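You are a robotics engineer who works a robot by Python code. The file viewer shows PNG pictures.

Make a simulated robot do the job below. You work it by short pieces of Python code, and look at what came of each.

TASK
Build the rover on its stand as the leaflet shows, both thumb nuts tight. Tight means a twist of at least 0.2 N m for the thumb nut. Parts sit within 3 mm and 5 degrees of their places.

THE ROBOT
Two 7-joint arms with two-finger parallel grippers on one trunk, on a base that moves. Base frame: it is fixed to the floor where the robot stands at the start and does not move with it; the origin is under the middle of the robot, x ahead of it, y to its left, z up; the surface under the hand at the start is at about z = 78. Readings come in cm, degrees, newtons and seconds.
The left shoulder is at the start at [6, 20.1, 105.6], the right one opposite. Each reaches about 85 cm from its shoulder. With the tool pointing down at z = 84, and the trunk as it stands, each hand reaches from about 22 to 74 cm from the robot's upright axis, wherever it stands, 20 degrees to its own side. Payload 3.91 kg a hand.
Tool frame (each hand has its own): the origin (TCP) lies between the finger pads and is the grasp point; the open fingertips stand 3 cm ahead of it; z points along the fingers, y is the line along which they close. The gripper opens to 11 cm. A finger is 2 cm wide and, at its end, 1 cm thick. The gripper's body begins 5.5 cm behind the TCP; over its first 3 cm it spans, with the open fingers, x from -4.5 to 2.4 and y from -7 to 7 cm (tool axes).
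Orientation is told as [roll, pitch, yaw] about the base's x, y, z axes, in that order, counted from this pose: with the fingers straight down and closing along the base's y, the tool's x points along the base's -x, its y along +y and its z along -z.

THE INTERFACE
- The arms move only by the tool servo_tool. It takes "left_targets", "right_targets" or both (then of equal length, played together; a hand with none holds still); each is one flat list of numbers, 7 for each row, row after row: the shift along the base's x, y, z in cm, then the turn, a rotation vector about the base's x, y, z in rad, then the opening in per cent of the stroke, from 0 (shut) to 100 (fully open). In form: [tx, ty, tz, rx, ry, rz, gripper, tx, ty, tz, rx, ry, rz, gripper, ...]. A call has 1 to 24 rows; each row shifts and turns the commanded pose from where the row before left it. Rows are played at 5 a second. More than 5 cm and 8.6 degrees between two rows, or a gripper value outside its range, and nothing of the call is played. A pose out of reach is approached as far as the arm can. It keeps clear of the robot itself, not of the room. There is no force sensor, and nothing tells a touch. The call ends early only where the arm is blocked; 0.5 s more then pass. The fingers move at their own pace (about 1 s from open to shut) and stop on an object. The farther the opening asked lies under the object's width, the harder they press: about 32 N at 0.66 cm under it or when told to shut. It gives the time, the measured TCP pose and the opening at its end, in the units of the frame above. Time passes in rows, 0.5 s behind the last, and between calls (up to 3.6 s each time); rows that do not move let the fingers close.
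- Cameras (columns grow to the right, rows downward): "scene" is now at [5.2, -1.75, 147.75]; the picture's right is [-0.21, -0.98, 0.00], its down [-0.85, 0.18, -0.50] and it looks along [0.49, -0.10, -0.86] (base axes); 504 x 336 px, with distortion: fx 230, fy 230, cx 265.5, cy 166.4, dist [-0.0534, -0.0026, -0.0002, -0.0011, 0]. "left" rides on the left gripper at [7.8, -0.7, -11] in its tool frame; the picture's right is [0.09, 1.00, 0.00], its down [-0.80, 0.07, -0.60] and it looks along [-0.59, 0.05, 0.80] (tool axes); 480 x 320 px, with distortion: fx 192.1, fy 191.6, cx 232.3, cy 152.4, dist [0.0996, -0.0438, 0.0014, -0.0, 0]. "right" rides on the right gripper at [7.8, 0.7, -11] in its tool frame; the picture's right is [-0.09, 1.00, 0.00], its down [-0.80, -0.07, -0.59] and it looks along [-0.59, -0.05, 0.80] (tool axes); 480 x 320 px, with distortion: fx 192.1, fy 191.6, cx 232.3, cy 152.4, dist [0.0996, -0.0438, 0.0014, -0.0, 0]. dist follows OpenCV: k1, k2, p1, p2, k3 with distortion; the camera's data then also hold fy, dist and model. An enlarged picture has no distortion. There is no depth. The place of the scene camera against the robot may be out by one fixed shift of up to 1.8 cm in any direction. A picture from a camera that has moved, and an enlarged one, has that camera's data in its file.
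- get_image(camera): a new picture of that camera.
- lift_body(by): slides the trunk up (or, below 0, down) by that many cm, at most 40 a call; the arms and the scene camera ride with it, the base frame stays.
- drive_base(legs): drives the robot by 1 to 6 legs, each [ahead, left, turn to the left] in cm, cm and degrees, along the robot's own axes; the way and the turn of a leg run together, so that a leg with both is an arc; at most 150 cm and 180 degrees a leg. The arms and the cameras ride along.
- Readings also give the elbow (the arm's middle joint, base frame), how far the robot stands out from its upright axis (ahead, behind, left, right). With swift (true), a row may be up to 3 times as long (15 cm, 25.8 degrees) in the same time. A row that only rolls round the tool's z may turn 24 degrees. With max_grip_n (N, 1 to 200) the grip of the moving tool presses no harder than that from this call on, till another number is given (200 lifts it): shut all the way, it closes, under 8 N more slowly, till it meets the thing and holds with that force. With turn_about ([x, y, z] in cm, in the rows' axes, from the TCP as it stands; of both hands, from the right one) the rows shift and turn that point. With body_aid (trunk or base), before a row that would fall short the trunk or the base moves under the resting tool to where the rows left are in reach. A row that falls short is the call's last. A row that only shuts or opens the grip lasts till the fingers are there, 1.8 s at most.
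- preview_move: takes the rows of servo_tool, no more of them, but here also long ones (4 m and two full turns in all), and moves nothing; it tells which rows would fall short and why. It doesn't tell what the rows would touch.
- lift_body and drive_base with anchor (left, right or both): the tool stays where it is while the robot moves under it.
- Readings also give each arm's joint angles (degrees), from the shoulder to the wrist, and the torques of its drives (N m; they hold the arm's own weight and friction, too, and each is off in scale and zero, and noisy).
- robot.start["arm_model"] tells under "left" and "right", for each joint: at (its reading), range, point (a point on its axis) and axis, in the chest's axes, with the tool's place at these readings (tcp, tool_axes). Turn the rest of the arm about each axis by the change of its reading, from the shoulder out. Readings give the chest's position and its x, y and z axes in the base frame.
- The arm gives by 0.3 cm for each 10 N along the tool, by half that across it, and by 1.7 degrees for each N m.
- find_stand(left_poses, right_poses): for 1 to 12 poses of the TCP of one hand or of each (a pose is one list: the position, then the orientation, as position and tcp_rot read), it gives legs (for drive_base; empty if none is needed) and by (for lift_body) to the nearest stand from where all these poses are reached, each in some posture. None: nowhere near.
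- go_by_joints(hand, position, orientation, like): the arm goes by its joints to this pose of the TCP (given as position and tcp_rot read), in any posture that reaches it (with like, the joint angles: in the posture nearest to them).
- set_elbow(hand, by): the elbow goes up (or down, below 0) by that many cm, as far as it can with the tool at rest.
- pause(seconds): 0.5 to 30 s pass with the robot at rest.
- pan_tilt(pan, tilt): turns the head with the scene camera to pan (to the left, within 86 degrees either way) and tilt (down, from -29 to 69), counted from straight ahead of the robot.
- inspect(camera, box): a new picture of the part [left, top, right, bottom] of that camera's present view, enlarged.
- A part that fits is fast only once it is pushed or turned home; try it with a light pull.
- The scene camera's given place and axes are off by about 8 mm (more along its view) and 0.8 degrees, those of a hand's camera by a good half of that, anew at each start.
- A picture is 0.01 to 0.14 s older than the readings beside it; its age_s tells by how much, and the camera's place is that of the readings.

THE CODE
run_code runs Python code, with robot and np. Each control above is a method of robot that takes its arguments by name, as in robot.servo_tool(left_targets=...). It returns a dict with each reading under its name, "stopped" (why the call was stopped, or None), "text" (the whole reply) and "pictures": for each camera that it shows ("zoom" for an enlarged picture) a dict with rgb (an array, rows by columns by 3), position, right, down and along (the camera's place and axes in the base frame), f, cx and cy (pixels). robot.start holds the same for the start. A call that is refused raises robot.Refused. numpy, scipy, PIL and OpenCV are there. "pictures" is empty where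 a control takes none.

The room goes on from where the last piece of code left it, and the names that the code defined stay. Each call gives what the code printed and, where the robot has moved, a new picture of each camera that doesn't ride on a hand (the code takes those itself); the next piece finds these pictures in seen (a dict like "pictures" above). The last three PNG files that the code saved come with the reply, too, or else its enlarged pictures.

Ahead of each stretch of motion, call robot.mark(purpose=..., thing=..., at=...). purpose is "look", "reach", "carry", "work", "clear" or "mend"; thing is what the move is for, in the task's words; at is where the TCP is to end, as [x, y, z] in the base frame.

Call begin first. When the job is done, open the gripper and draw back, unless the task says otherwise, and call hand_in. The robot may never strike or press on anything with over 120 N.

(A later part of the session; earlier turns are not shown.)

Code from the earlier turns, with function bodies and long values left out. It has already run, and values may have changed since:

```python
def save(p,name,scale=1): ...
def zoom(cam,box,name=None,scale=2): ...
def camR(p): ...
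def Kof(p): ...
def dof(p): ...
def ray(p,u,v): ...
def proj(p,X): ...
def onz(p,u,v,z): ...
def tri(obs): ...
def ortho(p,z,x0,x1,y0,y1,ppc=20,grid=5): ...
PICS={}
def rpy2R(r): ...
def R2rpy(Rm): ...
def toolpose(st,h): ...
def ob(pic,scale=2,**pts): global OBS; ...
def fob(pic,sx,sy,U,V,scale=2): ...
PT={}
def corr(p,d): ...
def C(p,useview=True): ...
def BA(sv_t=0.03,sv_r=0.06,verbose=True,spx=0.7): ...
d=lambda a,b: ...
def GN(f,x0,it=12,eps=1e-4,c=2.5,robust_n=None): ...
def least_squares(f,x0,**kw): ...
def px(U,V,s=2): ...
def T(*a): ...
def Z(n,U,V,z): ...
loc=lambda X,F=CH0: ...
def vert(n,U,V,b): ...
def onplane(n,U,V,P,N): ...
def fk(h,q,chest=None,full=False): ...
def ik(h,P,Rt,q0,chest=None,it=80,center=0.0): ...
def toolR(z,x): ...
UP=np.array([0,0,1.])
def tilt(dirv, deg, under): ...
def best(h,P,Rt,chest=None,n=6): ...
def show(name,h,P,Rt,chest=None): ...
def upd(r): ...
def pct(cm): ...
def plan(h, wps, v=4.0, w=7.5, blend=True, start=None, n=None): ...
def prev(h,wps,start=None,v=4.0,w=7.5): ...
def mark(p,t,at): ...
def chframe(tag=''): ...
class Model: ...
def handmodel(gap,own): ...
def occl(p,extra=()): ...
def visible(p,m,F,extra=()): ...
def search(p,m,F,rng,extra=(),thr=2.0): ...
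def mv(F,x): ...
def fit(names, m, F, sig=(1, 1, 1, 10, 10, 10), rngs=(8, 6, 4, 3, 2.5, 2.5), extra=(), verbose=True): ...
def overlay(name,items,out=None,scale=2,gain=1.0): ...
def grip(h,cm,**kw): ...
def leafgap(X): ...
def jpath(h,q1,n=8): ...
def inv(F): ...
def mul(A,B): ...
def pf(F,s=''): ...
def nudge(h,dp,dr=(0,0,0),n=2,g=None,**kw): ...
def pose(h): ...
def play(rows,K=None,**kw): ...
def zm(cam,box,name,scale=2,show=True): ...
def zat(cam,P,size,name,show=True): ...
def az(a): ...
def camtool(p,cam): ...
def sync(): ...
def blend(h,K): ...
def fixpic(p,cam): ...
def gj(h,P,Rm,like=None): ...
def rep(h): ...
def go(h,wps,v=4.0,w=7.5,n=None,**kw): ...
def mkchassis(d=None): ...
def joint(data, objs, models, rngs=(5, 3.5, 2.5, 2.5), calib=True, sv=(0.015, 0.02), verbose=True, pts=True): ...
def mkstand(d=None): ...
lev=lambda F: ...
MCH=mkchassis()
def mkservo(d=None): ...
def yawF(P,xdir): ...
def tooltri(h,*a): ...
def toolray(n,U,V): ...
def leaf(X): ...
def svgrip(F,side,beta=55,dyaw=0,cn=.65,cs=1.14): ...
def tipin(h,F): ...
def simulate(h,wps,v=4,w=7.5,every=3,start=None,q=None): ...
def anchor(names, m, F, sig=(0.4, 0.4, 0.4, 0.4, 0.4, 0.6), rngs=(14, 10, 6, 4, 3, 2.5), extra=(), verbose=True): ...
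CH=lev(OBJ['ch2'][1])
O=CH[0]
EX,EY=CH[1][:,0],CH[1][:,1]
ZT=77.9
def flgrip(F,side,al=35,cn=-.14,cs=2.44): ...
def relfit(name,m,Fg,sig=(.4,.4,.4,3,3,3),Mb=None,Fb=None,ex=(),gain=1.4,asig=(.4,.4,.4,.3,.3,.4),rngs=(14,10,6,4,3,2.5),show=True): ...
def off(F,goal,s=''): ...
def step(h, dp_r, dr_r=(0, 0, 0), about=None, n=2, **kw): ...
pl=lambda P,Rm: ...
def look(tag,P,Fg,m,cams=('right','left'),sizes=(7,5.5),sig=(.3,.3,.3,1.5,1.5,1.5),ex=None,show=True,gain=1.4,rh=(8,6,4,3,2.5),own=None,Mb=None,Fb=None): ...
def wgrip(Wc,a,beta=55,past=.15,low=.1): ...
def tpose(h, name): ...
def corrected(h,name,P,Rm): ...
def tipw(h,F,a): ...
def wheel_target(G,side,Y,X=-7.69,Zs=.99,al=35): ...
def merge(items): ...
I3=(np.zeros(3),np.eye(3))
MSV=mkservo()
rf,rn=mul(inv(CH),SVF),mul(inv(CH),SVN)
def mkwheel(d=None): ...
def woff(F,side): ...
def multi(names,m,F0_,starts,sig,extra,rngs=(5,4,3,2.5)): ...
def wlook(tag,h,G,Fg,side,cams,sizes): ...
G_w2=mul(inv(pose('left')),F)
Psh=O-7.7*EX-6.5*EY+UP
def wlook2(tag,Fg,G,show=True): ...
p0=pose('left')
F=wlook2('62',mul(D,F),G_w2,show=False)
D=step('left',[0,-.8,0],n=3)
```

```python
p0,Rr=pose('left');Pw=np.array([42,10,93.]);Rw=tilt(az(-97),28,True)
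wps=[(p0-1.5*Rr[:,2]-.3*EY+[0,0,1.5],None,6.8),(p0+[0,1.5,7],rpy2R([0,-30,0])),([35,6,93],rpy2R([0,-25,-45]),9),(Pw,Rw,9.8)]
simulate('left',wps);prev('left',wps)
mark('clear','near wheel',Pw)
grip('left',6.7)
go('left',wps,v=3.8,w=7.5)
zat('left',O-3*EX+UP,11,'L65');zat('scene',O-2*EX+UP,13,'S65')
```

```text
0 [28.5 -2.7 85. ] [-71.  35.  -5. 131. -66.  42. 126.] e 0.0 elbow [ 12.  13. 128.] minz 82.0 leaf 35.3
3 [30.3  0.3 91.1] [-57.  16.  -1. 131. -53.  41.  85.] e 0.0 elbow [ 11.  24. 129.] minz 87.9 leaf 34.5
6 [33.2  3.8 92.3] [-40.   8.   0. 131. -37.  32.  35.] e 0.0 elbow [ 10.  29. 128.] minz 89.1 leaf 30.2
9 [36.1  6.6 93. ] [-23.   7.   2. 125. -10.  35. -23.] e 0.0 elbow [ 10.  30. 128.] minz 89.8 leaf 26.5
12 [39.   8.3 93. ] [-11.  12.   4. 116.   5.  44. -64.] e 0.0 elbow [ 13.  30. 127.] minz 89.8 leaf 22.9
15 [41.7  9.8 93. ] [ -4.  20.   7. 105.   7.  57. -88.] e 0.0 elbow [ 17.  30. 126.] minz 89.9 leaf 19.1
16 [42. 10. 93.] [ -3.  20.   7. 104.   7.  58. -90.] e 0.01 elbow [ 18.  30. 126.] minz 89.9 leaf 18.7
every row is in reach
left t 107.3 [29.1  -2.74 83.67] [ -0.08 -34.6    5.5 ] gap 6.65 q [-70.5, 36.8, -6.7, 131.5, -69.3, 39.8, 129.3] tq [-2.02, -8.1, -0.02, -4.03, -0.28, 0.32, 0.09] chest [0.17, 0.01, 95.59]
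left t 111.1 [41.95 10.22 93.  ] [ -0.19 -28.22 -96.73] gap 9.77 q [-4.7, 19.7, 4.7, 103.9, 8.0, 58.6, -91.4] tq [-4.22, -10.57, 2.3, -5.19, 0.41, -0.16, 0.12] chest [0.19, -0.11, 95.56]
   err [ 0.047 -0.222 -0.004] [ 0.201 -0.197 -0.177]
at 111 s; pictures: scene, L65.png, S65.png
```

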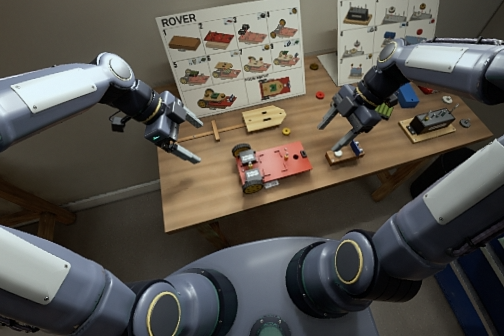

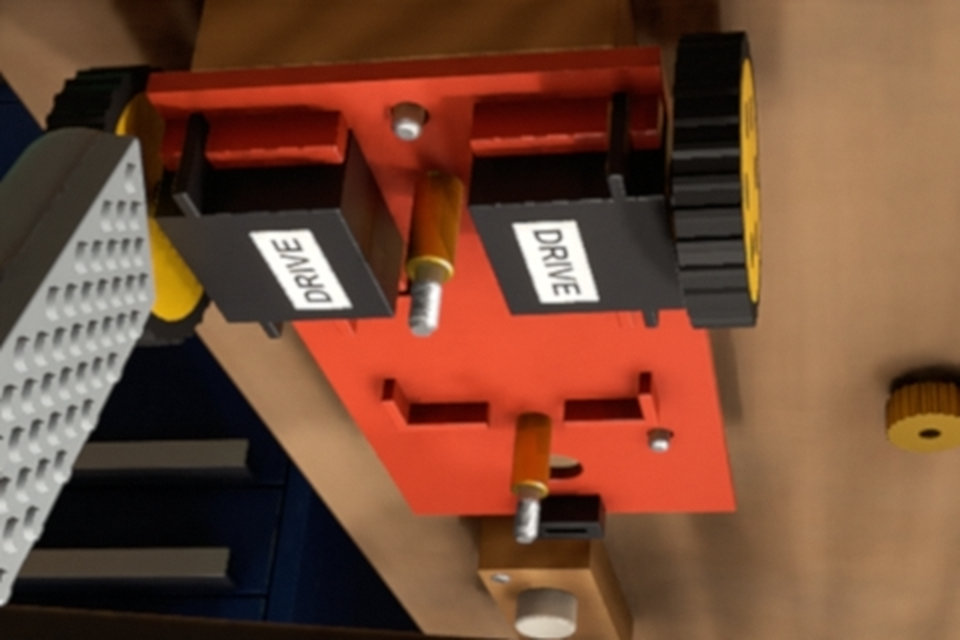

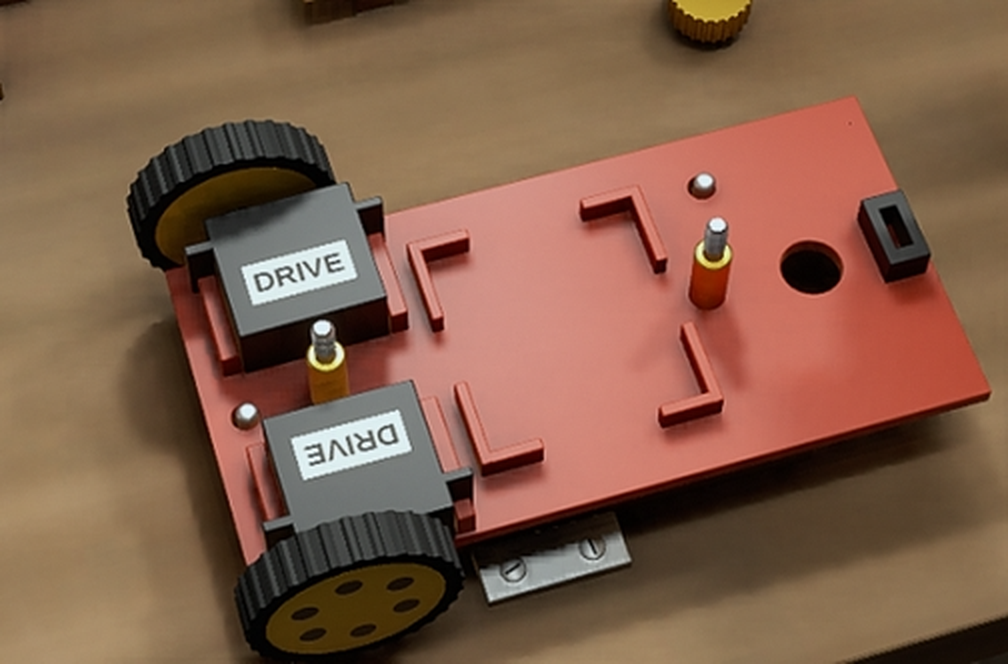

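```python
wf=(np.array([-7.66,5.3,1.02]),np.array([[1,0,0],[0,0,-1],[0,1,0.]]).T);wn=(np.array([-7.73,-5.25,1.02]),np.array([[1,0,0],[0,0,1],[0,-1,0.]]).T)
MWo=Model();MWo.cyls.append((np.zeros(3),2.85,0,1.2,2))
MA=merge([(MCH,I3),(MSV,(rf[0]-[0,.05,0],rf[1])),(MSV,rn),(MWo,wf),(MWo,wn)])
Fc=fit(['S65'],MA,CH,sig=(.3,.3,.03,.03,.03,1),rngs=(5,4,3,2.5));pf(mul(inv(CH),Fc))
PCA=dict(r=1.1,h=1.2,ch=.12,rs=.8,ls=1.2)
def mkcaster(d=None,stem=False):
    g=type('o',(),d or PCA);m=Model();m.step=.08
    m.cyl([0,0,0],g.r,0,g.h-g.ch,ends=(0,));m.circ([0,0,g.h-.3*g.ch],g.r-.3*g.ch,n=90)
    if stem: m.cyl([0,0,0],g.rs,-g.ls,0,ends=(0,))
    return m
c,e=T(('R64',472,217),('S4',417,403),('R5',613,357));print(c,e)
CA0=(c-[0,0,1.2],CH[1].copy())
for n in['R64','S64','S4','R5']: pf(fit([n],mkcaster(),CA0,sig=(.3,.3,.02,.02,.02,.02),rngs=(10,6,4,3),verbose=False),n)
anchor(['R64'],mkcaster(),CA0,sig=(.2,.2,.02,.02,.02,.02),rngs=(10,6,4,3))
OB5={'c':['c',CA0,(.3,.3,.3,.02,.02,.02)]}
joint([(n,'c') for n in['R64','S4','R5']],OB5,{'c':[mkcaster,PCA,dict(r=.1,h=.1)]},rngs=(6,4,3),calib=False,sv=(.06,.08))
CA0=OB5['c'][1];MCA=mkcaster();overlay('R64',[(MCA,CA0)]);overlay('S4',[(MCA,CA0)])
```

```text
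fit ['S65'] n 2313 med px 0.39 moved [-0.108  0.008  0.01   0.021  0.021  0.003] sd [0.003 0.009 0.017 0.028 0.027 0.028]
 [-0.108  0.008  0.01 ] [0.02 0.02 0.  ]
[ 37.108 -28.824  81.046] [0.099, 0.051, 0.056]
R64 [ 37.161 -28.674  79.87 ] [  0.     0.   -84.39]
S64 [ 37.173 -29.025  79.846] [  0.    -0.   -84.39]
S4 [ 37.092 -28.886  79.847] [  0.    -0.   -84.39]
R5 [ 37.097 -28.843  79.85 ] [  0.    -0.   -84.39]
fit ['R64'] n 182 med px 0.62 moved [-0.143  0.067  0.024  0.     0.     0.   ] sd [0.012 0.006 0.019 0.02  0.02  0.02 ]
   right 61 c 180 med px 0.54 [ 0.063 -0.035 -0.021  0.043  0.028  0.016]
   scene 0 c 181 med px 0.29 [-0.023 -0.006  0.008  0.012 -0.058 -0.003]
   right 0 c 178 med px 0.28 [ 0.024  0.043  0.015 -0.055  0.033  0.007]
c [ 37.124 -28.819  80.132] [ -0.     0.   -84.39]
c {'r': 1.124, 'h': 1.037}
at 111 s; pictures: R64.png, S4.png
```

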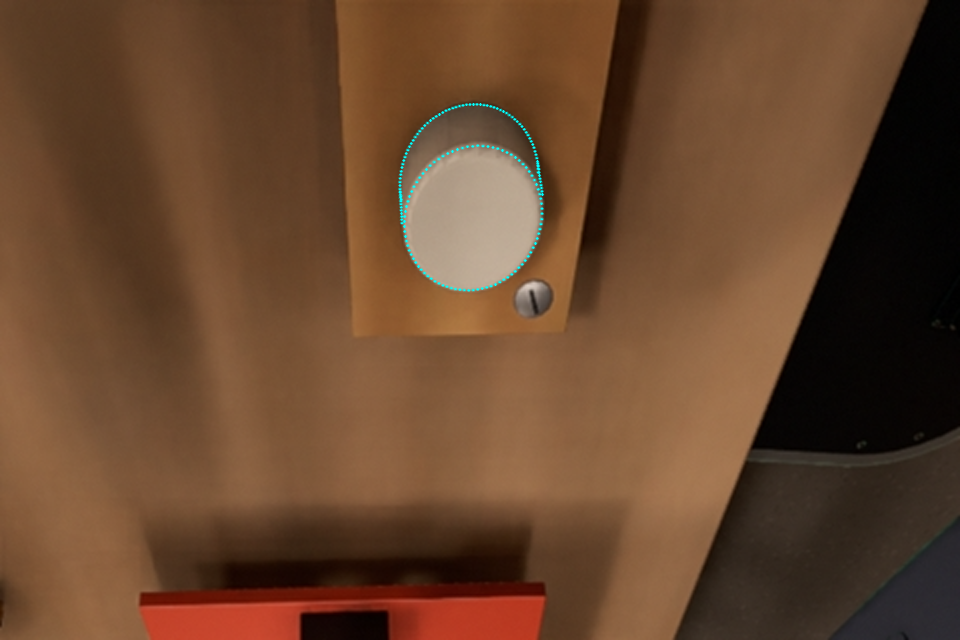

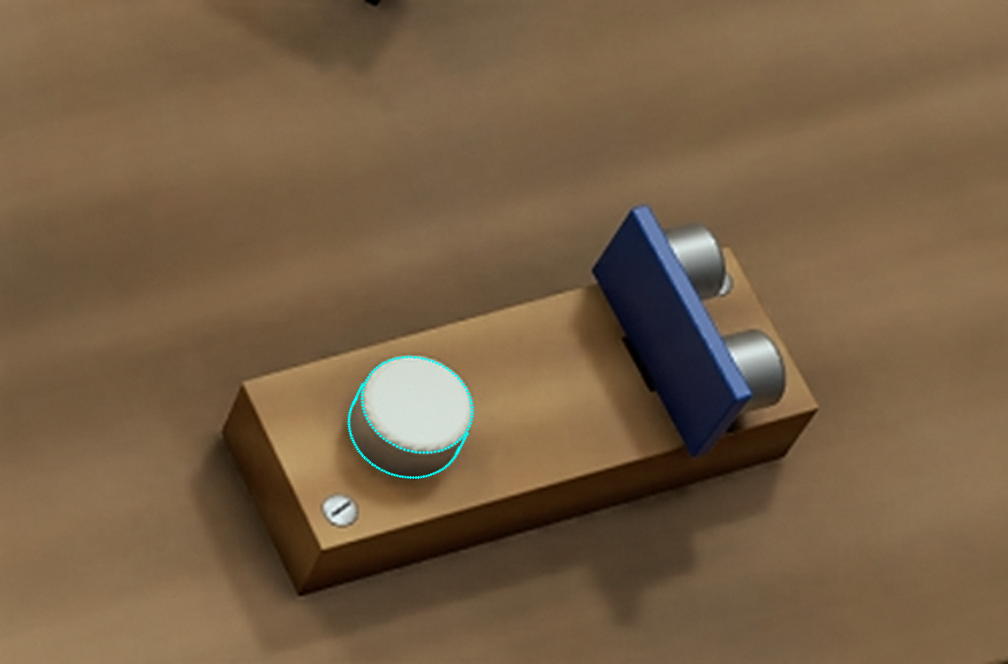

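```python
Rv=toolR(-UP,EX);Pg=np.array([CA0[0][0],CA0[0][1],80.13+2.95]);print(R2rpy(Rv))
mark('reach','caster',Pg)
go('right',[(Pg+[0,0,2.2],Rv,3.6)],v=2.6,w=7)
zat('right',CA0[0]+UP*.6,4.5,'R66',show=False)
F=fit(['R66'],MCA,CA0,sig=(.3,.3,.1,.02,.02,.02),rngs=(20,14,10,6,4,3));pf(F);overlay('R66',[(MCA,F)]);pf(mul(inv(pose('right')),F),'in tool')
```

```text
[ 0.     0.    95.608]
right t 113.4 [ 37.05 -28.83  85.26] [-0.02 -0.11 95.53] gap 3.61 q [5.1, 12.7, -3.8, 117.9, -25.4, 49.2, -87.7] tq [-3.03, -5.7, 2.49, -4.59, 0.07, 0.12, -0.11] chest [0.18, -0.1, 95.56]
   err [0.077 0.01  0.024] [-0.113  0.011  0.082]
fit ['R66'] n 179 med px 0.74 moved [-0.003  0.073  0.066  0.     0.003 -0.   ] sd [0.017 0.004 0.034 0.02  0.02  0.02 ]
 [ 37.197 -28.809  80.198] [  0.     0.   -84.39]
in tool [ 0.004 -0.149  5.058] [179.98   0.11  -0.08]
at 113 s; pictures: scene, R66.png
```

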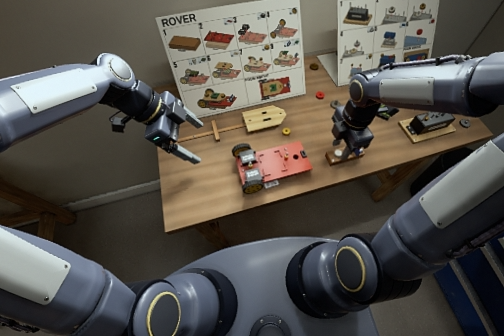

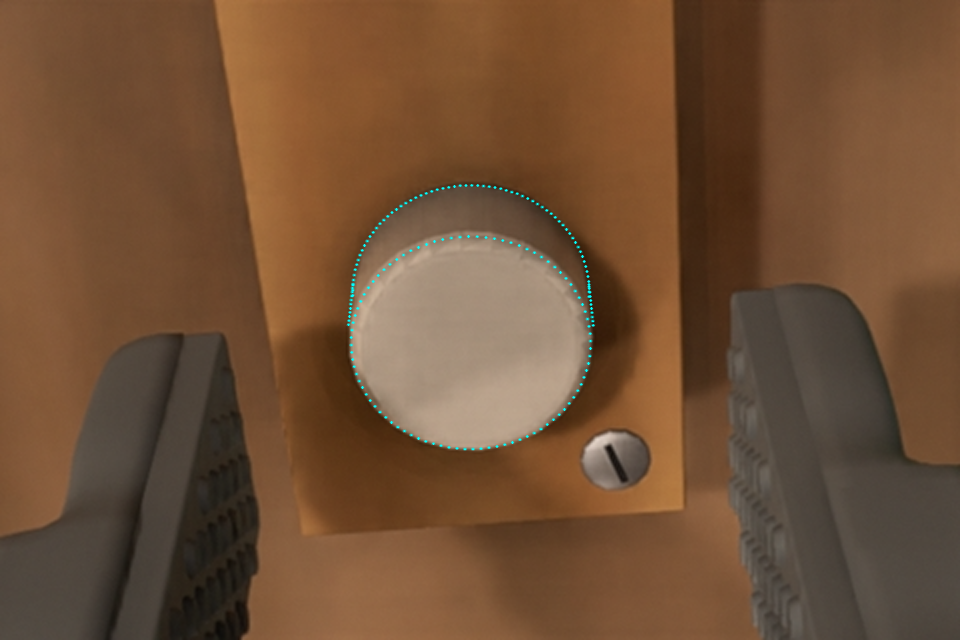

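```python
Pg=F[0]+UP*3.0
go('right',[(Pg,Rv)],v=1.4)
grip('right',0)
zat('right',CA0[0]+UP*.6,4.5,'R67',show=False)
F=fit(['R67'],MCA,F,sig=(.3,.3,.1,.02,.02,.02),rngs=(20,14,10,6,4,3));G_c=mul(inv(pose('right')),F);pf(G_c,'in tool');overlay('R67',[(MCA,F)])
goal=mul(CH,(np.array([6.82,0,0]),np.eye(3)));Tg=mul(goal,inv(G_c))
mark('carry','caster',Tg[0])
p0,_=pose('right')
go('right',[(p0+[0,0,3.2],None)],v=1.4)
zat('scene',CA0[0]+UP*2.5,5,'S67');zat('left',CA0[0]+UP*2.5,5,'L67')
```

```text
right t 114.5 [ 37.24 -28.88  83.12] [-0.04 -0.04 95.59] gap 3.61 q [5.7, 15.7, -4.5, 119.0, -26.8, 44.9, -86.6] tq [-3.43, -6.03, 2.33, -4.22, -0.03, -0.06, -0.05] chest [0.18, -0.1, 95.56]
   err [-0.047  0.074  0.083] [-0.039  0.036  0.017]
right t 115.3 [ 37.18 -28.8   83.03] [ 0.1  -0.01 95.75] gap 2.07 q [5.7, 15.8, -4.4, 118.7, -26.6, 45.1, -86.7] tq [-3.98, -6.21, 2.73, -4.6, -0.01, -0.19, -0.06] chest [0.17, -0.1, 95.56]
fit ['R67'] n 138 med px 0.54 moved [ 0.031 -0.014  0.049 -0.     0.003 -0.   ] sd [0.019 0.004 0.033 0.02  0.02  0.02 ]
in tool [ 0.041 -0.01   2.783] [-179.9     0.      0.14]
right t 116.6 [ 37.14 -28.94  86.46] [-0.03 -0.04 95.61] gap 2.07 q [4.9, 11.5, -3.3, 116.8, -24.8, 51.5, -88.3] tq [-3.44, -5.82, 2.89, -4.68, 0.05, 0.11, -0.09] chest [0.17, -0.1, 95.56]
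   err [ 0.037  0.142 -0.226]
at 117 s; pictures: scene, R67.png, S67.png, L67.png
```

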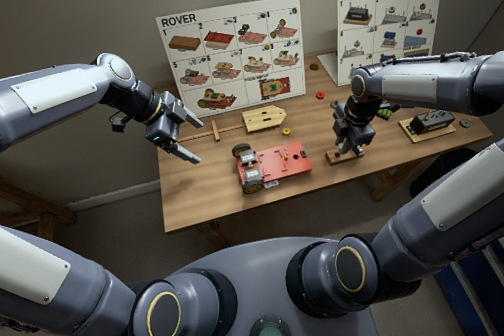

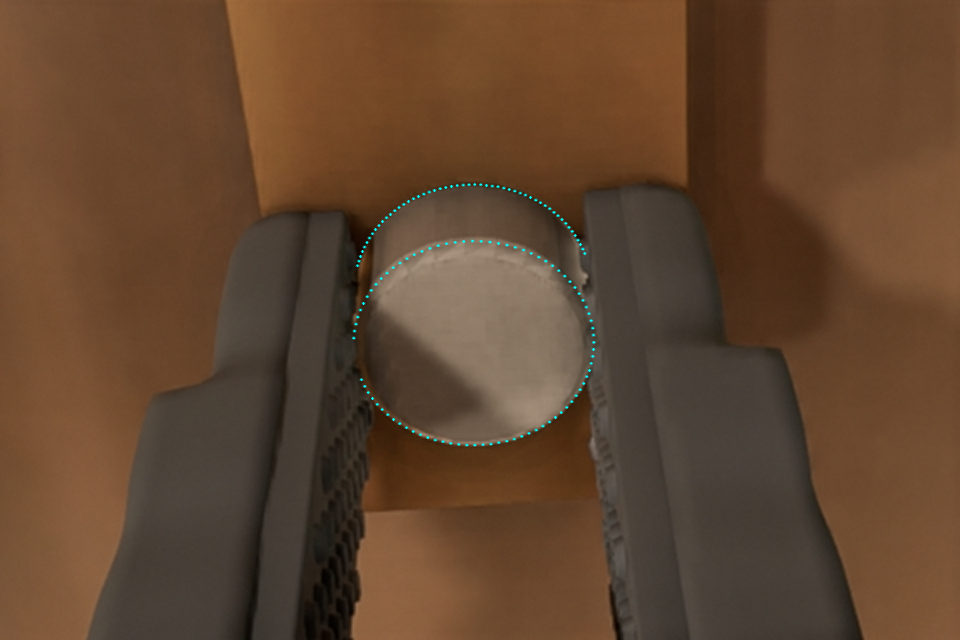

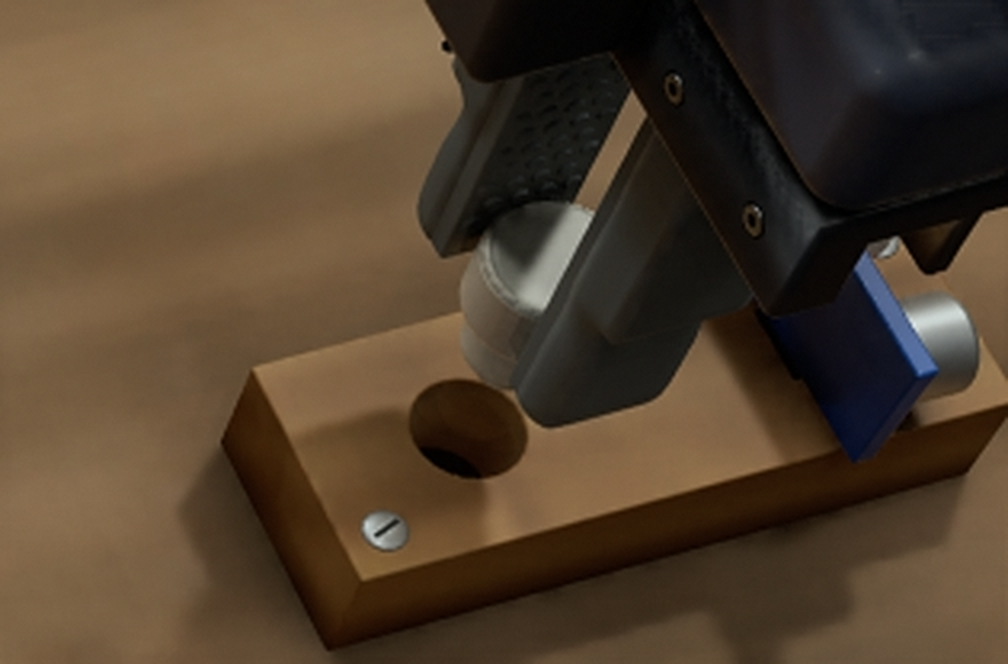

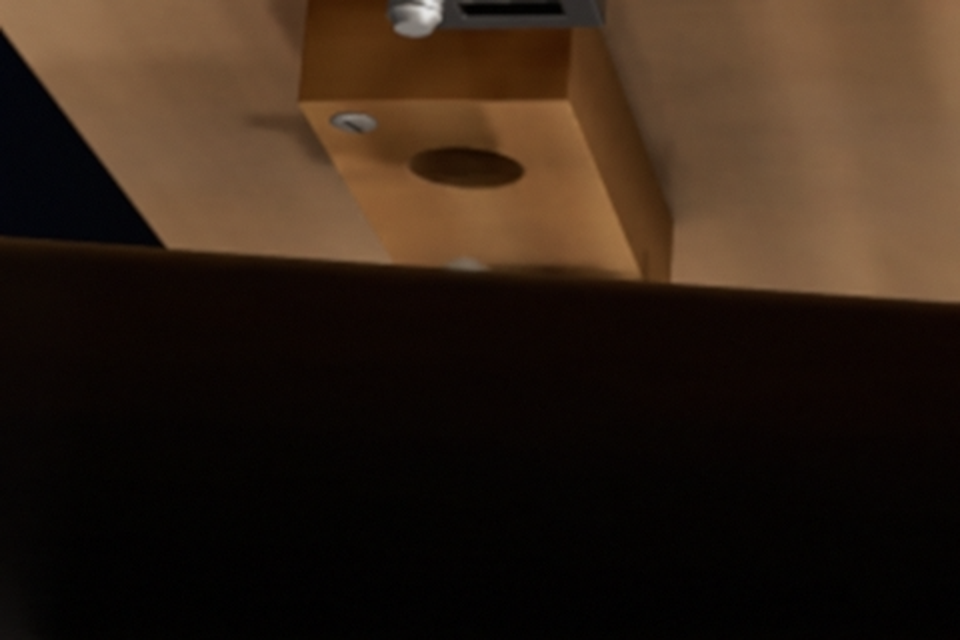

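```python
CH=lev(Fc);O=CH[0];EX,EY=CH[1][:,0],CH[1][:,1]
goal=mul(CH,(np.array([6.82,0,0]),np.eye(3)));Tg=mul(goal,inv(G_c))
p0,_=pose('right')
go('right',[(p0+[.3,3,1.3],None),(Tg[0]+[0,-1.2,4.0],Rv),(Tg[0]+[0,0,2.4],Rv)],v=3)
MCA=mkcaster(stem=True);Pm=goal[0]+UP*1.5
F=look('68',Pm,mul(pose('right'),G_c),MCA,cams=('right','left','scene'),sizes=(5.5,5,5),ex=[],Mb=MA,own='right',sig=(.3,.3,.2,.3,.3,.02),gain=1.2);dp,dr=off(F,goal)
```

```text
right t 118.6 [ 38.44 -16.15  85.88] [ 0.04 -0.04 95.71] gap 2.07 q [-12.5, 20.1, 0.7, 116.5, -25.7, 51.1, -64.9] tq [-3.48, -6.68, 2.55, -4.32, 0.04, 0.0, -0.1] chest [0.13, -0.08, 95.44]
   err [-0.024 -0.245  0.038] [-0.037 -0.047 -0.097]
   right view corr [ 0.047 -0.254 -0.082 -0.262  0.056 -0.164]
   left view corr [ 0.096 -0.077 -0.056  0.11   0.147 -0.129]
   scene view corr [-0.027 -0.009 -0.033  0.01   0.007 -0.001]
fit ['R68', 'L68', 'S68'] n 296 med px 0.61 moved [-0.008  0.013 -0.037 -0.03   0.277  0.   ] sd [0.004 0.004 0.004 0.188 0.176 0.02 ]
 off [-0.069 -0.011  2.279] rot [0.1  0.57 0.12]
at 119 s; pictures: scene, R68.png, L68.png, S68.png
```

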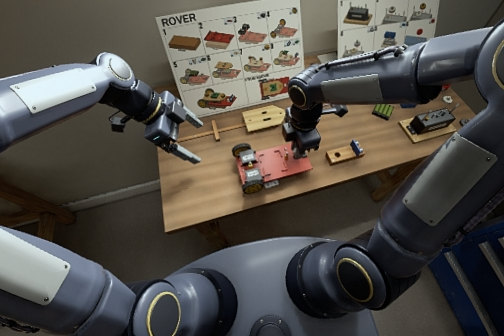

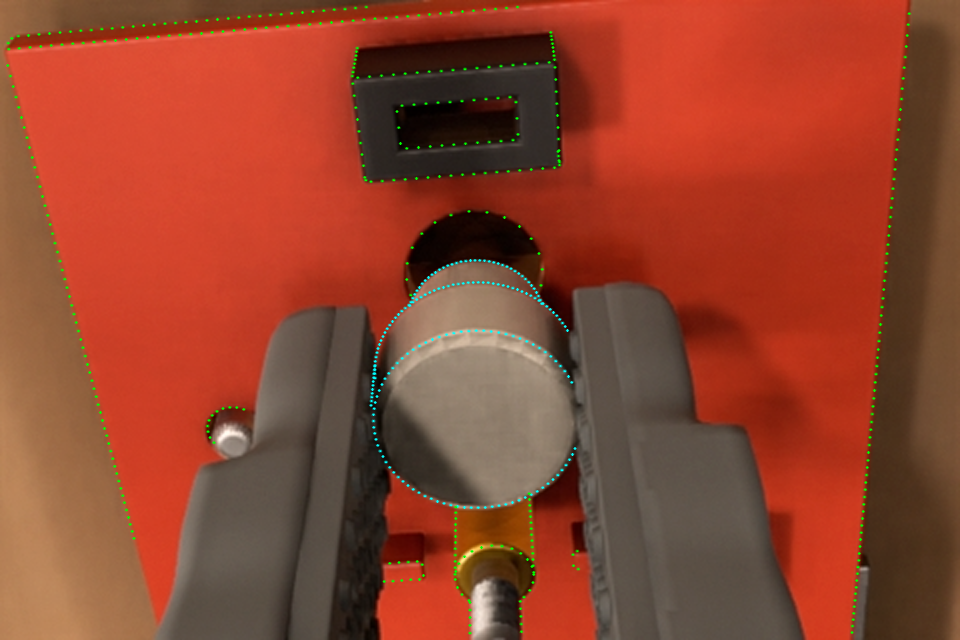

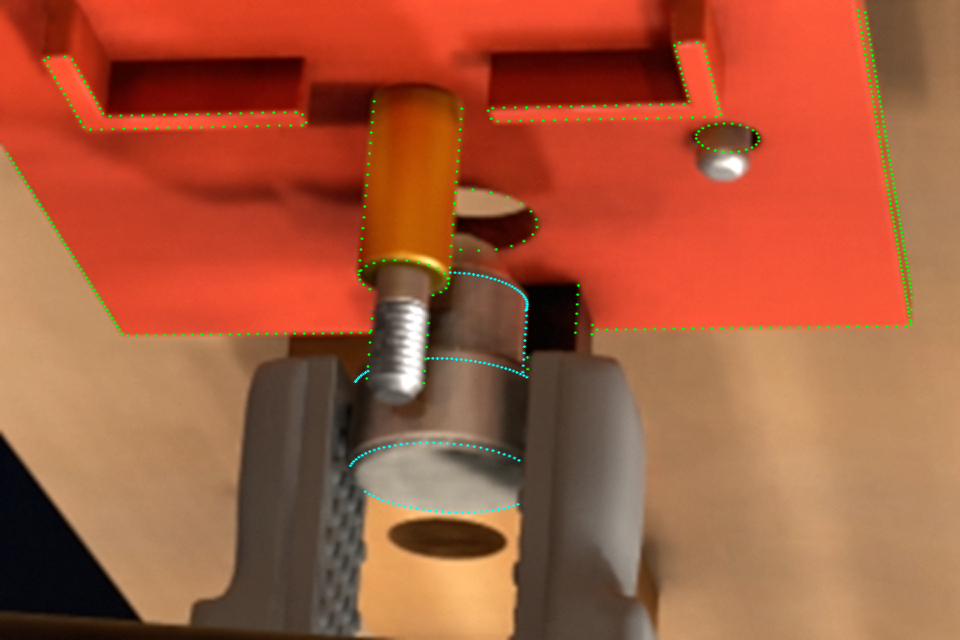

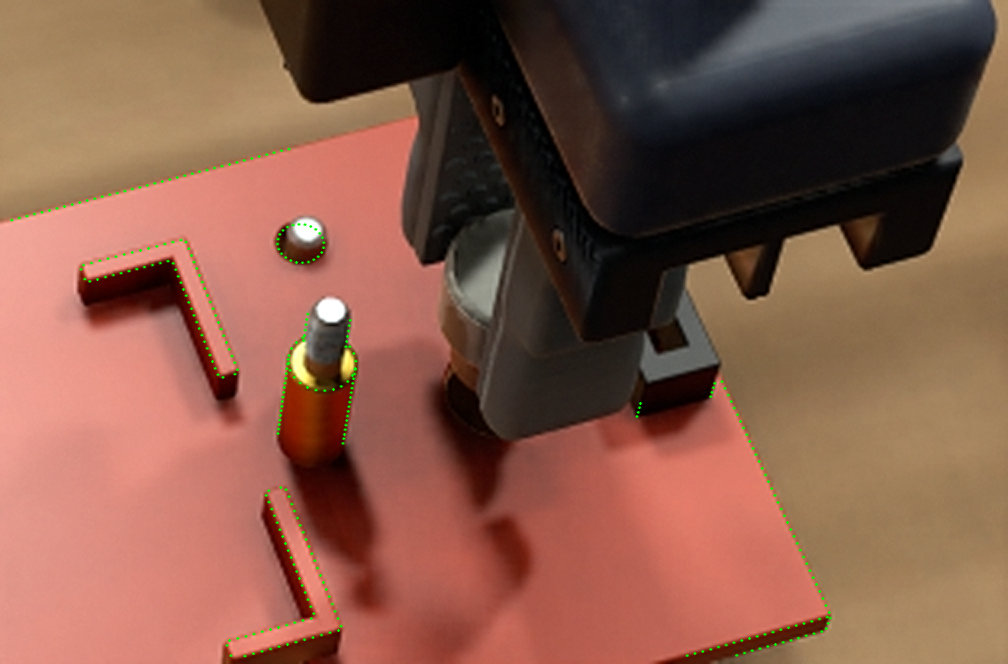

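```python
D=step('right',[-dp[0],-dp[1],1.4-dp[2]],n=3)
F=look('69',Pm,mul(pose('right'),G_c),MCA,cams=('right','left'),sizes=(5.5,5),ex=[],Mb=MA,own='right',sig=(.3,.3,.2,.3,.3,.02),gain=1.2);dp,dr=off(F,goal)
```

```text
right t 119.4 [ 38.62 -16.44  85.06] [ 0.12 -0.01 95.68] gap 2.07 q [-12.2, 21.3, 0.3, 116.9, -26.3, 49.5, -64.6] tq [-3.72, -6.44, 2.52, -4.09, -0.03, -0.03, -0.11] chest [0.14, -0.08, 95.44]
   asked [ 0.069  0.011 -0.879] moved [ 0.304  0.15  -0.815] [-0.076 -0.033 -0.021]
   right view corr [ 0.141 -0.021  0.08  -0.212 -0.012 -0.202]
   left view corr [ 0.072 -0.086 -0.069  0.09   0.168 -0.107]
fit ['R69', 'L69'] n 281 med px 0.48 moved [-0.016  0.006 -0.048 -0.139  0.098 -0.   ] sd [0.004 0.004 0.005 0.198 0.187 0.02 ]
 off [-0.049  0.079  1.453] rot [-0.01  0.3   0.09]
at 119 s; pictures: scene, R69.png, L69.png
```

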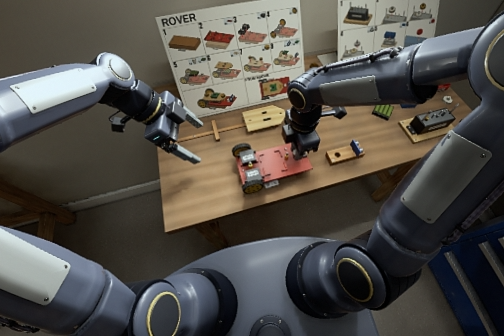

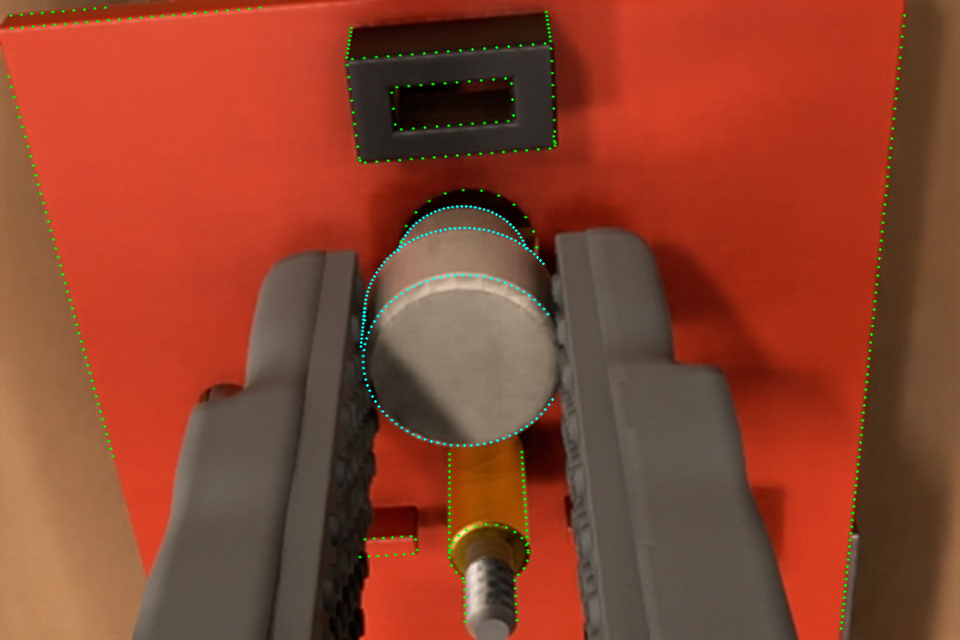

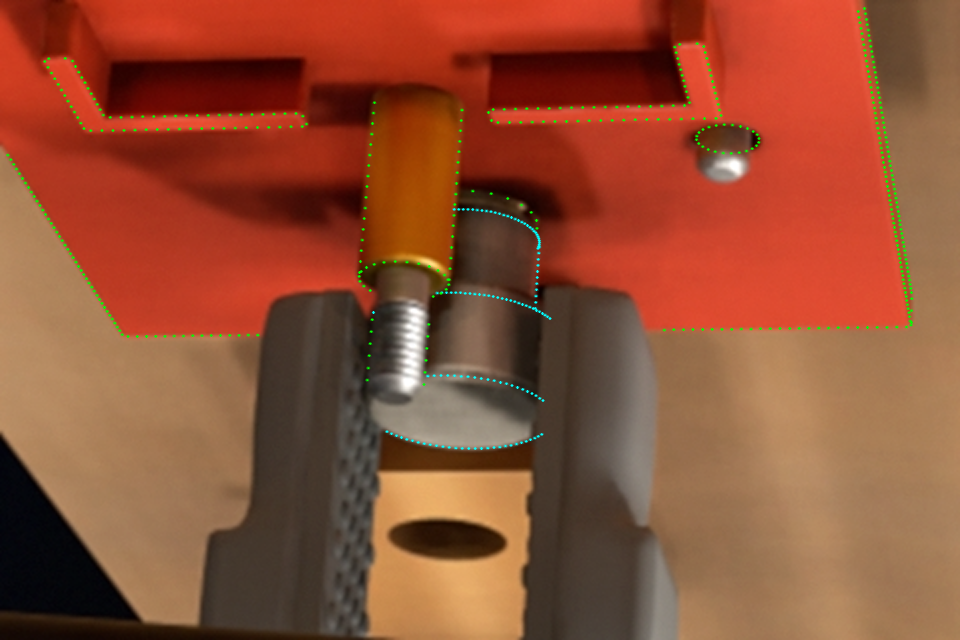

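```python
p0=pose('right')
play({'right':np.array([np.r_[EX*.05-EY*.09-UP*.1,0,0,0,0],np.r_[-UP*.2,0,0,0,0],np.r_[-UP*.3,0,0,0,0]])});rep('right')
F=look('70',Pm,mul(pose('right'),G_c),MCA,cams=('right','left'),sizes=(5.5,5),ex=[],Mb=MA,own='right',sig=(.3,.3,.2,.3,.3,.02),gain=1.2);dp,dr=off(F,goal)
```

```text
right t 120.5 [ 38.39 -16.26  84.47] [-0.01  0.06 95.65] gap 2.07 q [-12.1, 21.7, 0.1, 117.8, -26.8, 48.1, -64.2] tq [-4.43, -5.96, 2.56, -3.72, 0.01, 0.07, 0.02] chest [0.14, -0.08, 95.44]
   right view corr [-0.025 -0.279 -0.001 -0.302  0.265 -0.545]
   left view corr [-0.036 -0.089 -0.054  0.101  0.462 -0.293]
fit ['R70', 'L70'] n 203 med px 0.5 moved [ 0.012  0.001 -0.018 -0.105  0.43  -0.   ] sd [0.006 0.005 0.006 0.246 0.229 0.02 ]
 off [ 0.023 -0.055  0.822] rot [0.13 0.66 0.49]
at 120 s; pictures: scene, R70.png, L70.png
```

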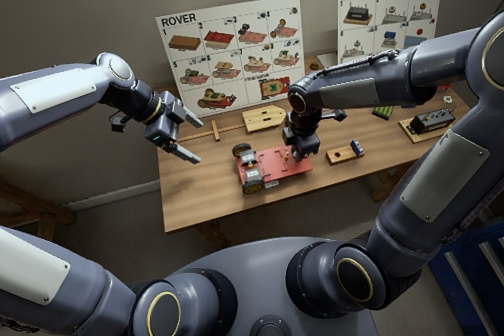

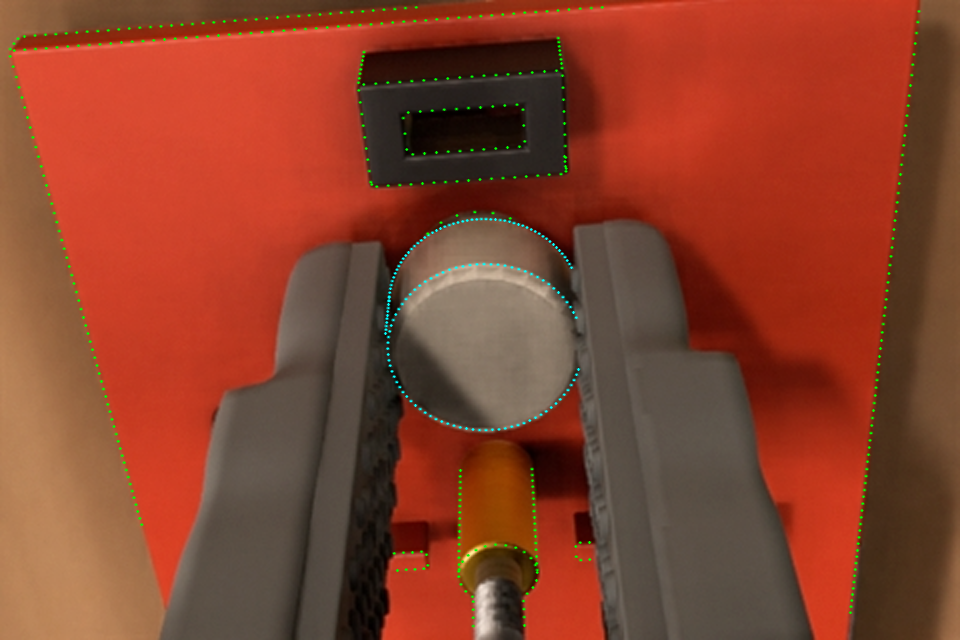

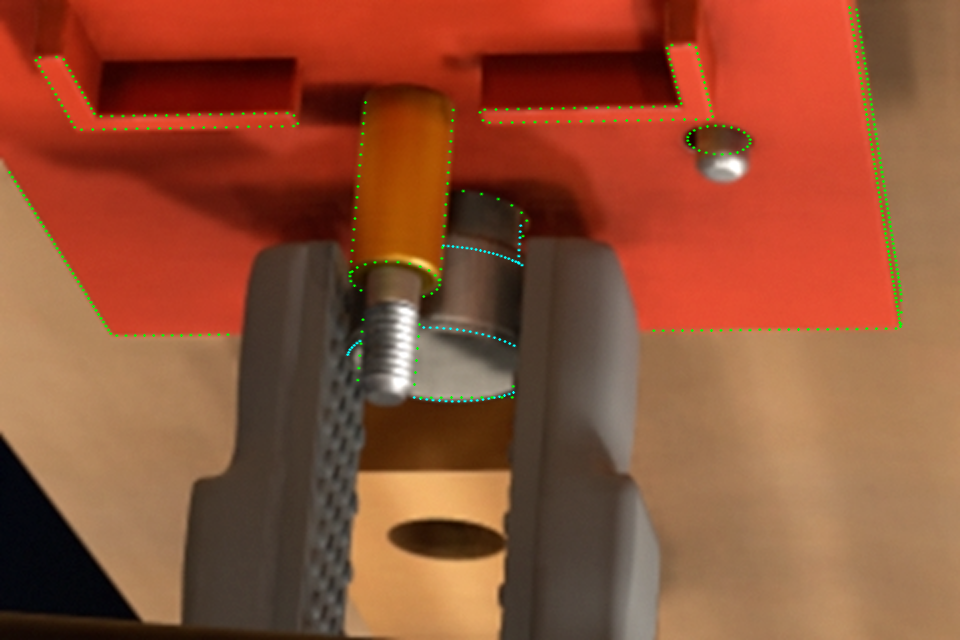

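```python
D=step('right',[0,.06,-1.05],n=4)
F=look('71',Pm,mul(pose('right'),G_c),MCA,cams=('right','left'),sizes=(5.5,5),ex=[],Mb=MA,own='right',sig=(.3,.3,.2,.3,.3,.02),gain=1.2);dp,dr=off(F,goal)
```

```text
!! deviation right [-0.191 -0.034  0.538]
right t 121.6 [ 38.31 -16.33  83.92] [ 0.07 -0.08 95.63] gap 2.07 q [-11.8, 22.7, -0.2, 117.9, -27.3, 47.0, -64.0] tq [-2.38, -3.48, 1.6, -3.44, -0.12, -0.77, -0.08] chest [0.13, -0.04, 95.62]
   asked [ 0.    0.06 -1.05] moved [ 0.057 -0.091 -0.553] [-0.077  0.135 -0.019]
   right view corr [-0.154 -0.267  0.087 -0.238  0.237 -0.557]
   left view corr [-0.017 -0.105 -0.047  0.07   0.421 -0.278]
fit ['R71', 'L71'] n 197 med px 0.91 moved [-0.024  0.045 -0.08   0.003  0.032  0.   ] sd [0.007 0.006 0.007 0.27  0.251 0.02 ]
 off [0.003 0.035 0.133] rot [0.19 0.33 0.47]
at 122 s; pictures: scene, R71.png, L71.png
```

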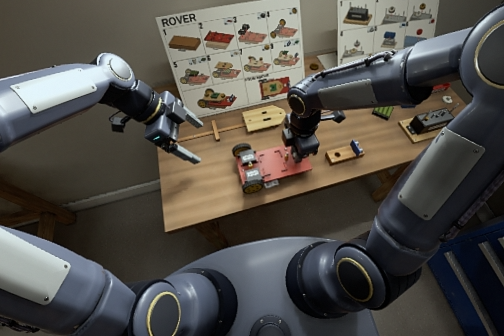

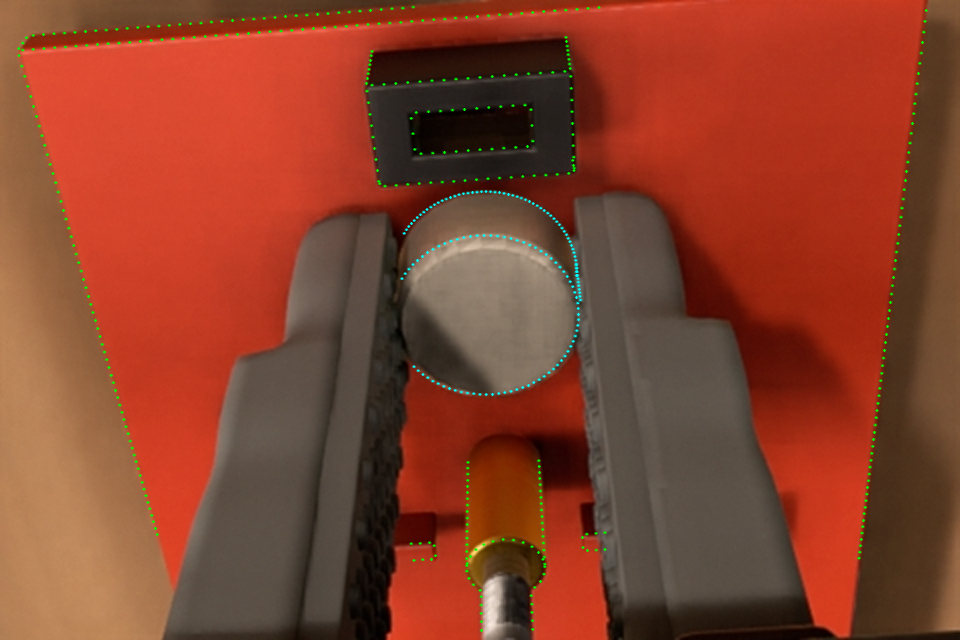

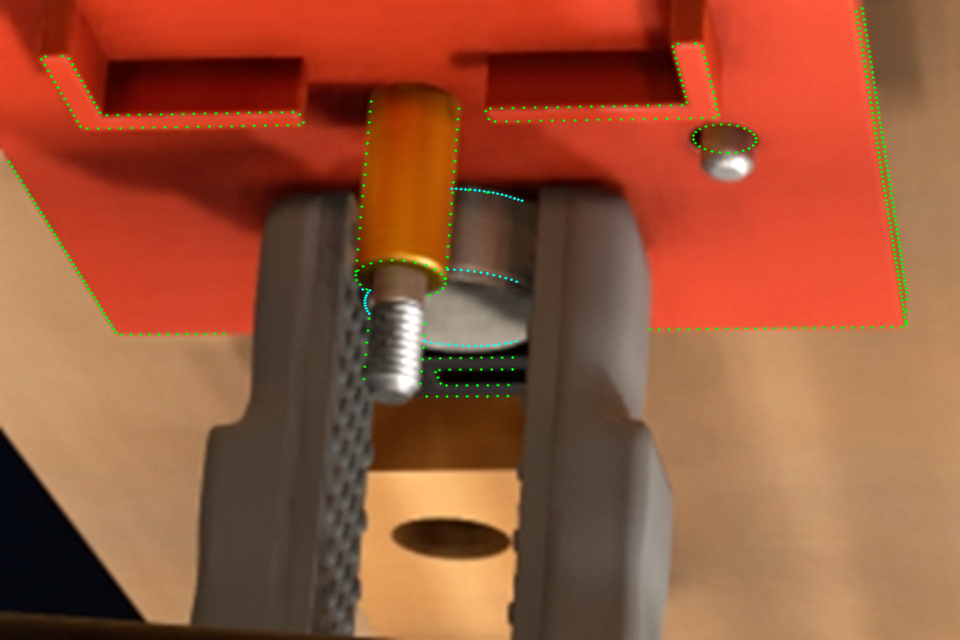

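```python
mark('clear','caster',pose('right')[0]+UP*6)
play({'right':np.array([np.r_[UP*.4,0,0,0,0],np.r_[np.zeros(6),pct(3.3)]])});rep('right')
save(PICS['S9'],'a.png',2)
zat('scene',[47,-58,81],14,'S72')
```

```text
right t 122.5 [ 38.41 -16.27  83.79] [ 0.13  0.05 95.61] gap 3.28 q [-12.0, 22.8, -0.1, 117.8, -27.3, 47.0, -63.7] tq [-4.38, -6.41, 2.68, -3.46, 0.04, 0.04, 0.0] chest [0.32, 0.07, 95.43]
at 123 s; pictures: scene, a.png, S72.png
```

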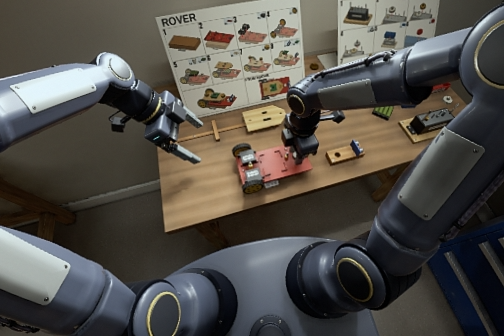

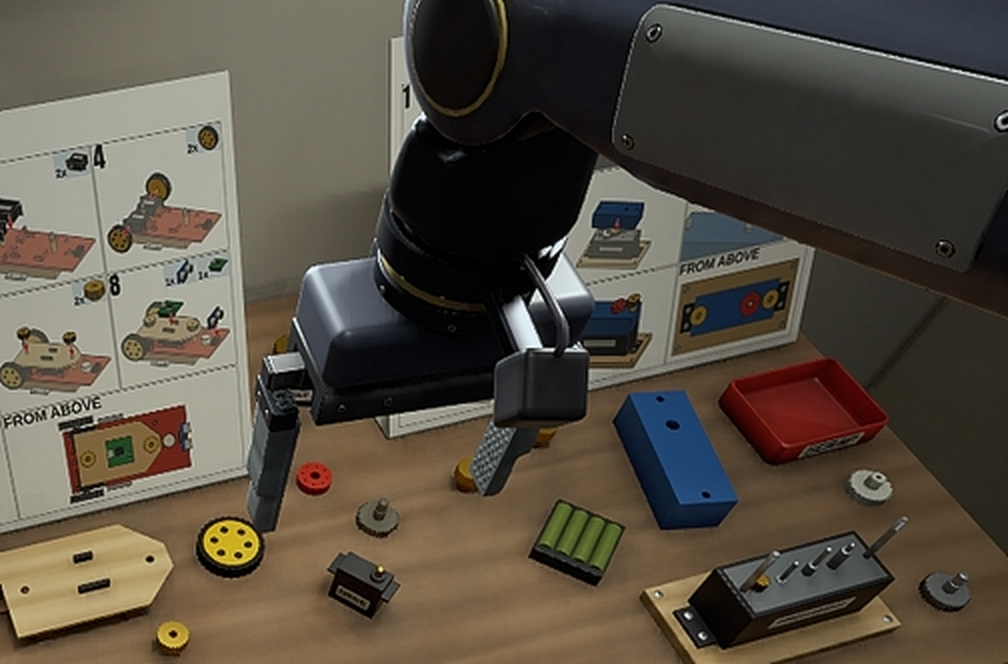

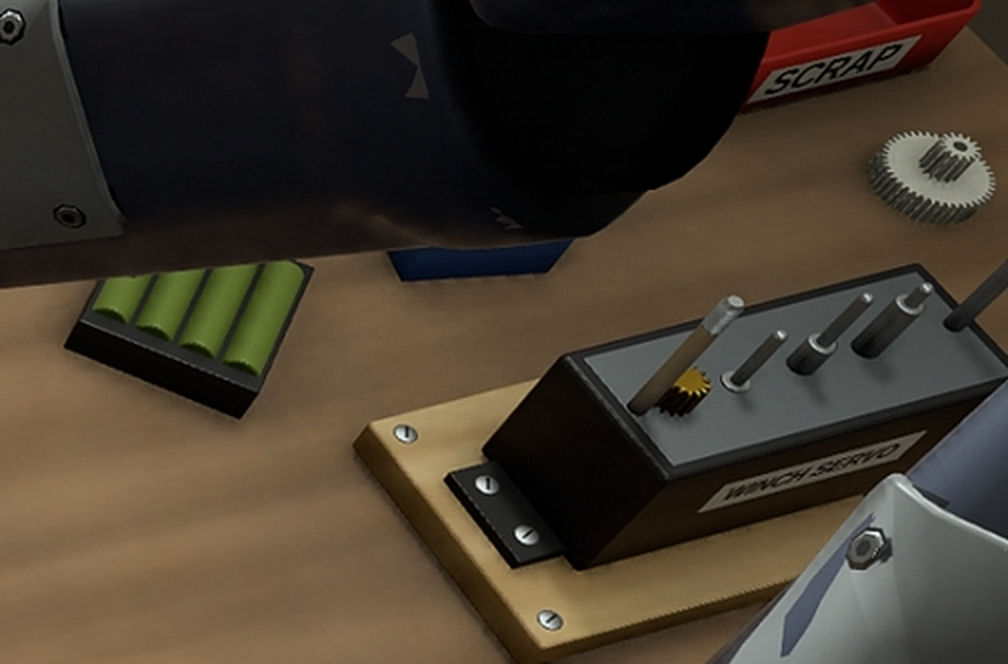

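```python
b=Z('S72',353,446,ZT);zb=vert('S72',370,423,b)[2];b=Z('S72',580,570,zb);zh=vert('S72',667,480,b)[2];b=Z('S72',638,408,zh);print(zb,zh,b,vert('S72',734,302,b))
b=Z('S9',660,529,ZT);print('blue box',b,Z('S9',611,420,ZT),vert('S9',669,508,b))
PB=dict(x=2.9,y=3.1,h=1.1,cr=.68,cz=.85,cy=2.6,p=1.42)
def mkbatt(d=None):
    g=type('o',(),d or PB);m=Model();m.step=.1;m.box([-g.x,-g.y,0],[g.x,g.y,g.h])
    for k in(-1.5,-.5,.5,1.5): m.cyls.append((np.array([k*g.p,0,g.cz]),g.cr,-g.cy,g.cy,1))
    return m
a_,b_,d_=PT['bt_a'],PT['bt_b'],PT['bt_d'];cb=(b_+d_)/2
BT=yawF([cb[0],cb[1],ZT],np.cross(a_-d_,UP));pf(BT)
OB6={'b':['b',BT,(.3,.3,.1,.02,.02,2)]}
for n in['S5','R3','R10','S72']: pf(fit([n],mkbatt(),BT,sig=(.3,.3,.01,.02,.02,2),rngs=(8,6,4,3),verbose=False),n)
joint([(n,'b') for n in['S5','R3','R10']],OB6,{'b':[mkbatt,PB,dict(x=.05,y=.05,h=.1)]},rngs=(6,4,3),calib=False,sv=(.08,.1))
BT=OB6['b'][1];MB=mkbatt();overlay('R10',[(MB,BT)],gain=1.4)
```

```text
78.97498314133577 83.1623399495187 [ 42.163 -58.86   83.162] [ 42.189 -58.844  87.492]
blue box [ 52.384 -59.63   77.9  ] [ 64.939 -61.078  77.9  ] [ 52.704 -59.373  80.275]
 [ 52.004 -51.879  77.9  ] [   0.     0.  -132.9]
S5 [ 52.14  -51.751  77.903] [   0.     -0.   -132.82]
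R3 [ 52.066 -51.704  77.903] [   0.     -0.   -132.92]
R10 [ 52.007 -51.856  77.897] [   0.      0.   -133.05]
S72 [ 52.057 -51.867  77.901] [  -0.     -0.   -132.99]
   scene 0 b 392 med px 0.19 [ 0.035  0.007  0.037 -0.033  0.028  0.029]
   right 0 b 392 med px 0.16 [-0.037  0.017 -0.017 -0.031 -0.075 -0.006]
   right 11 b 130 med px 0.21 [-0.079 -0.    -0.08  -0.071  0.045 -0.01 ]
b [ 52.018 -51.941  77.791] [   0.      0.   -132.89]
b {'x': 2.9, 'y': 3.118, 'h': 1.176}
at 123 s; pictures: R10.png
```

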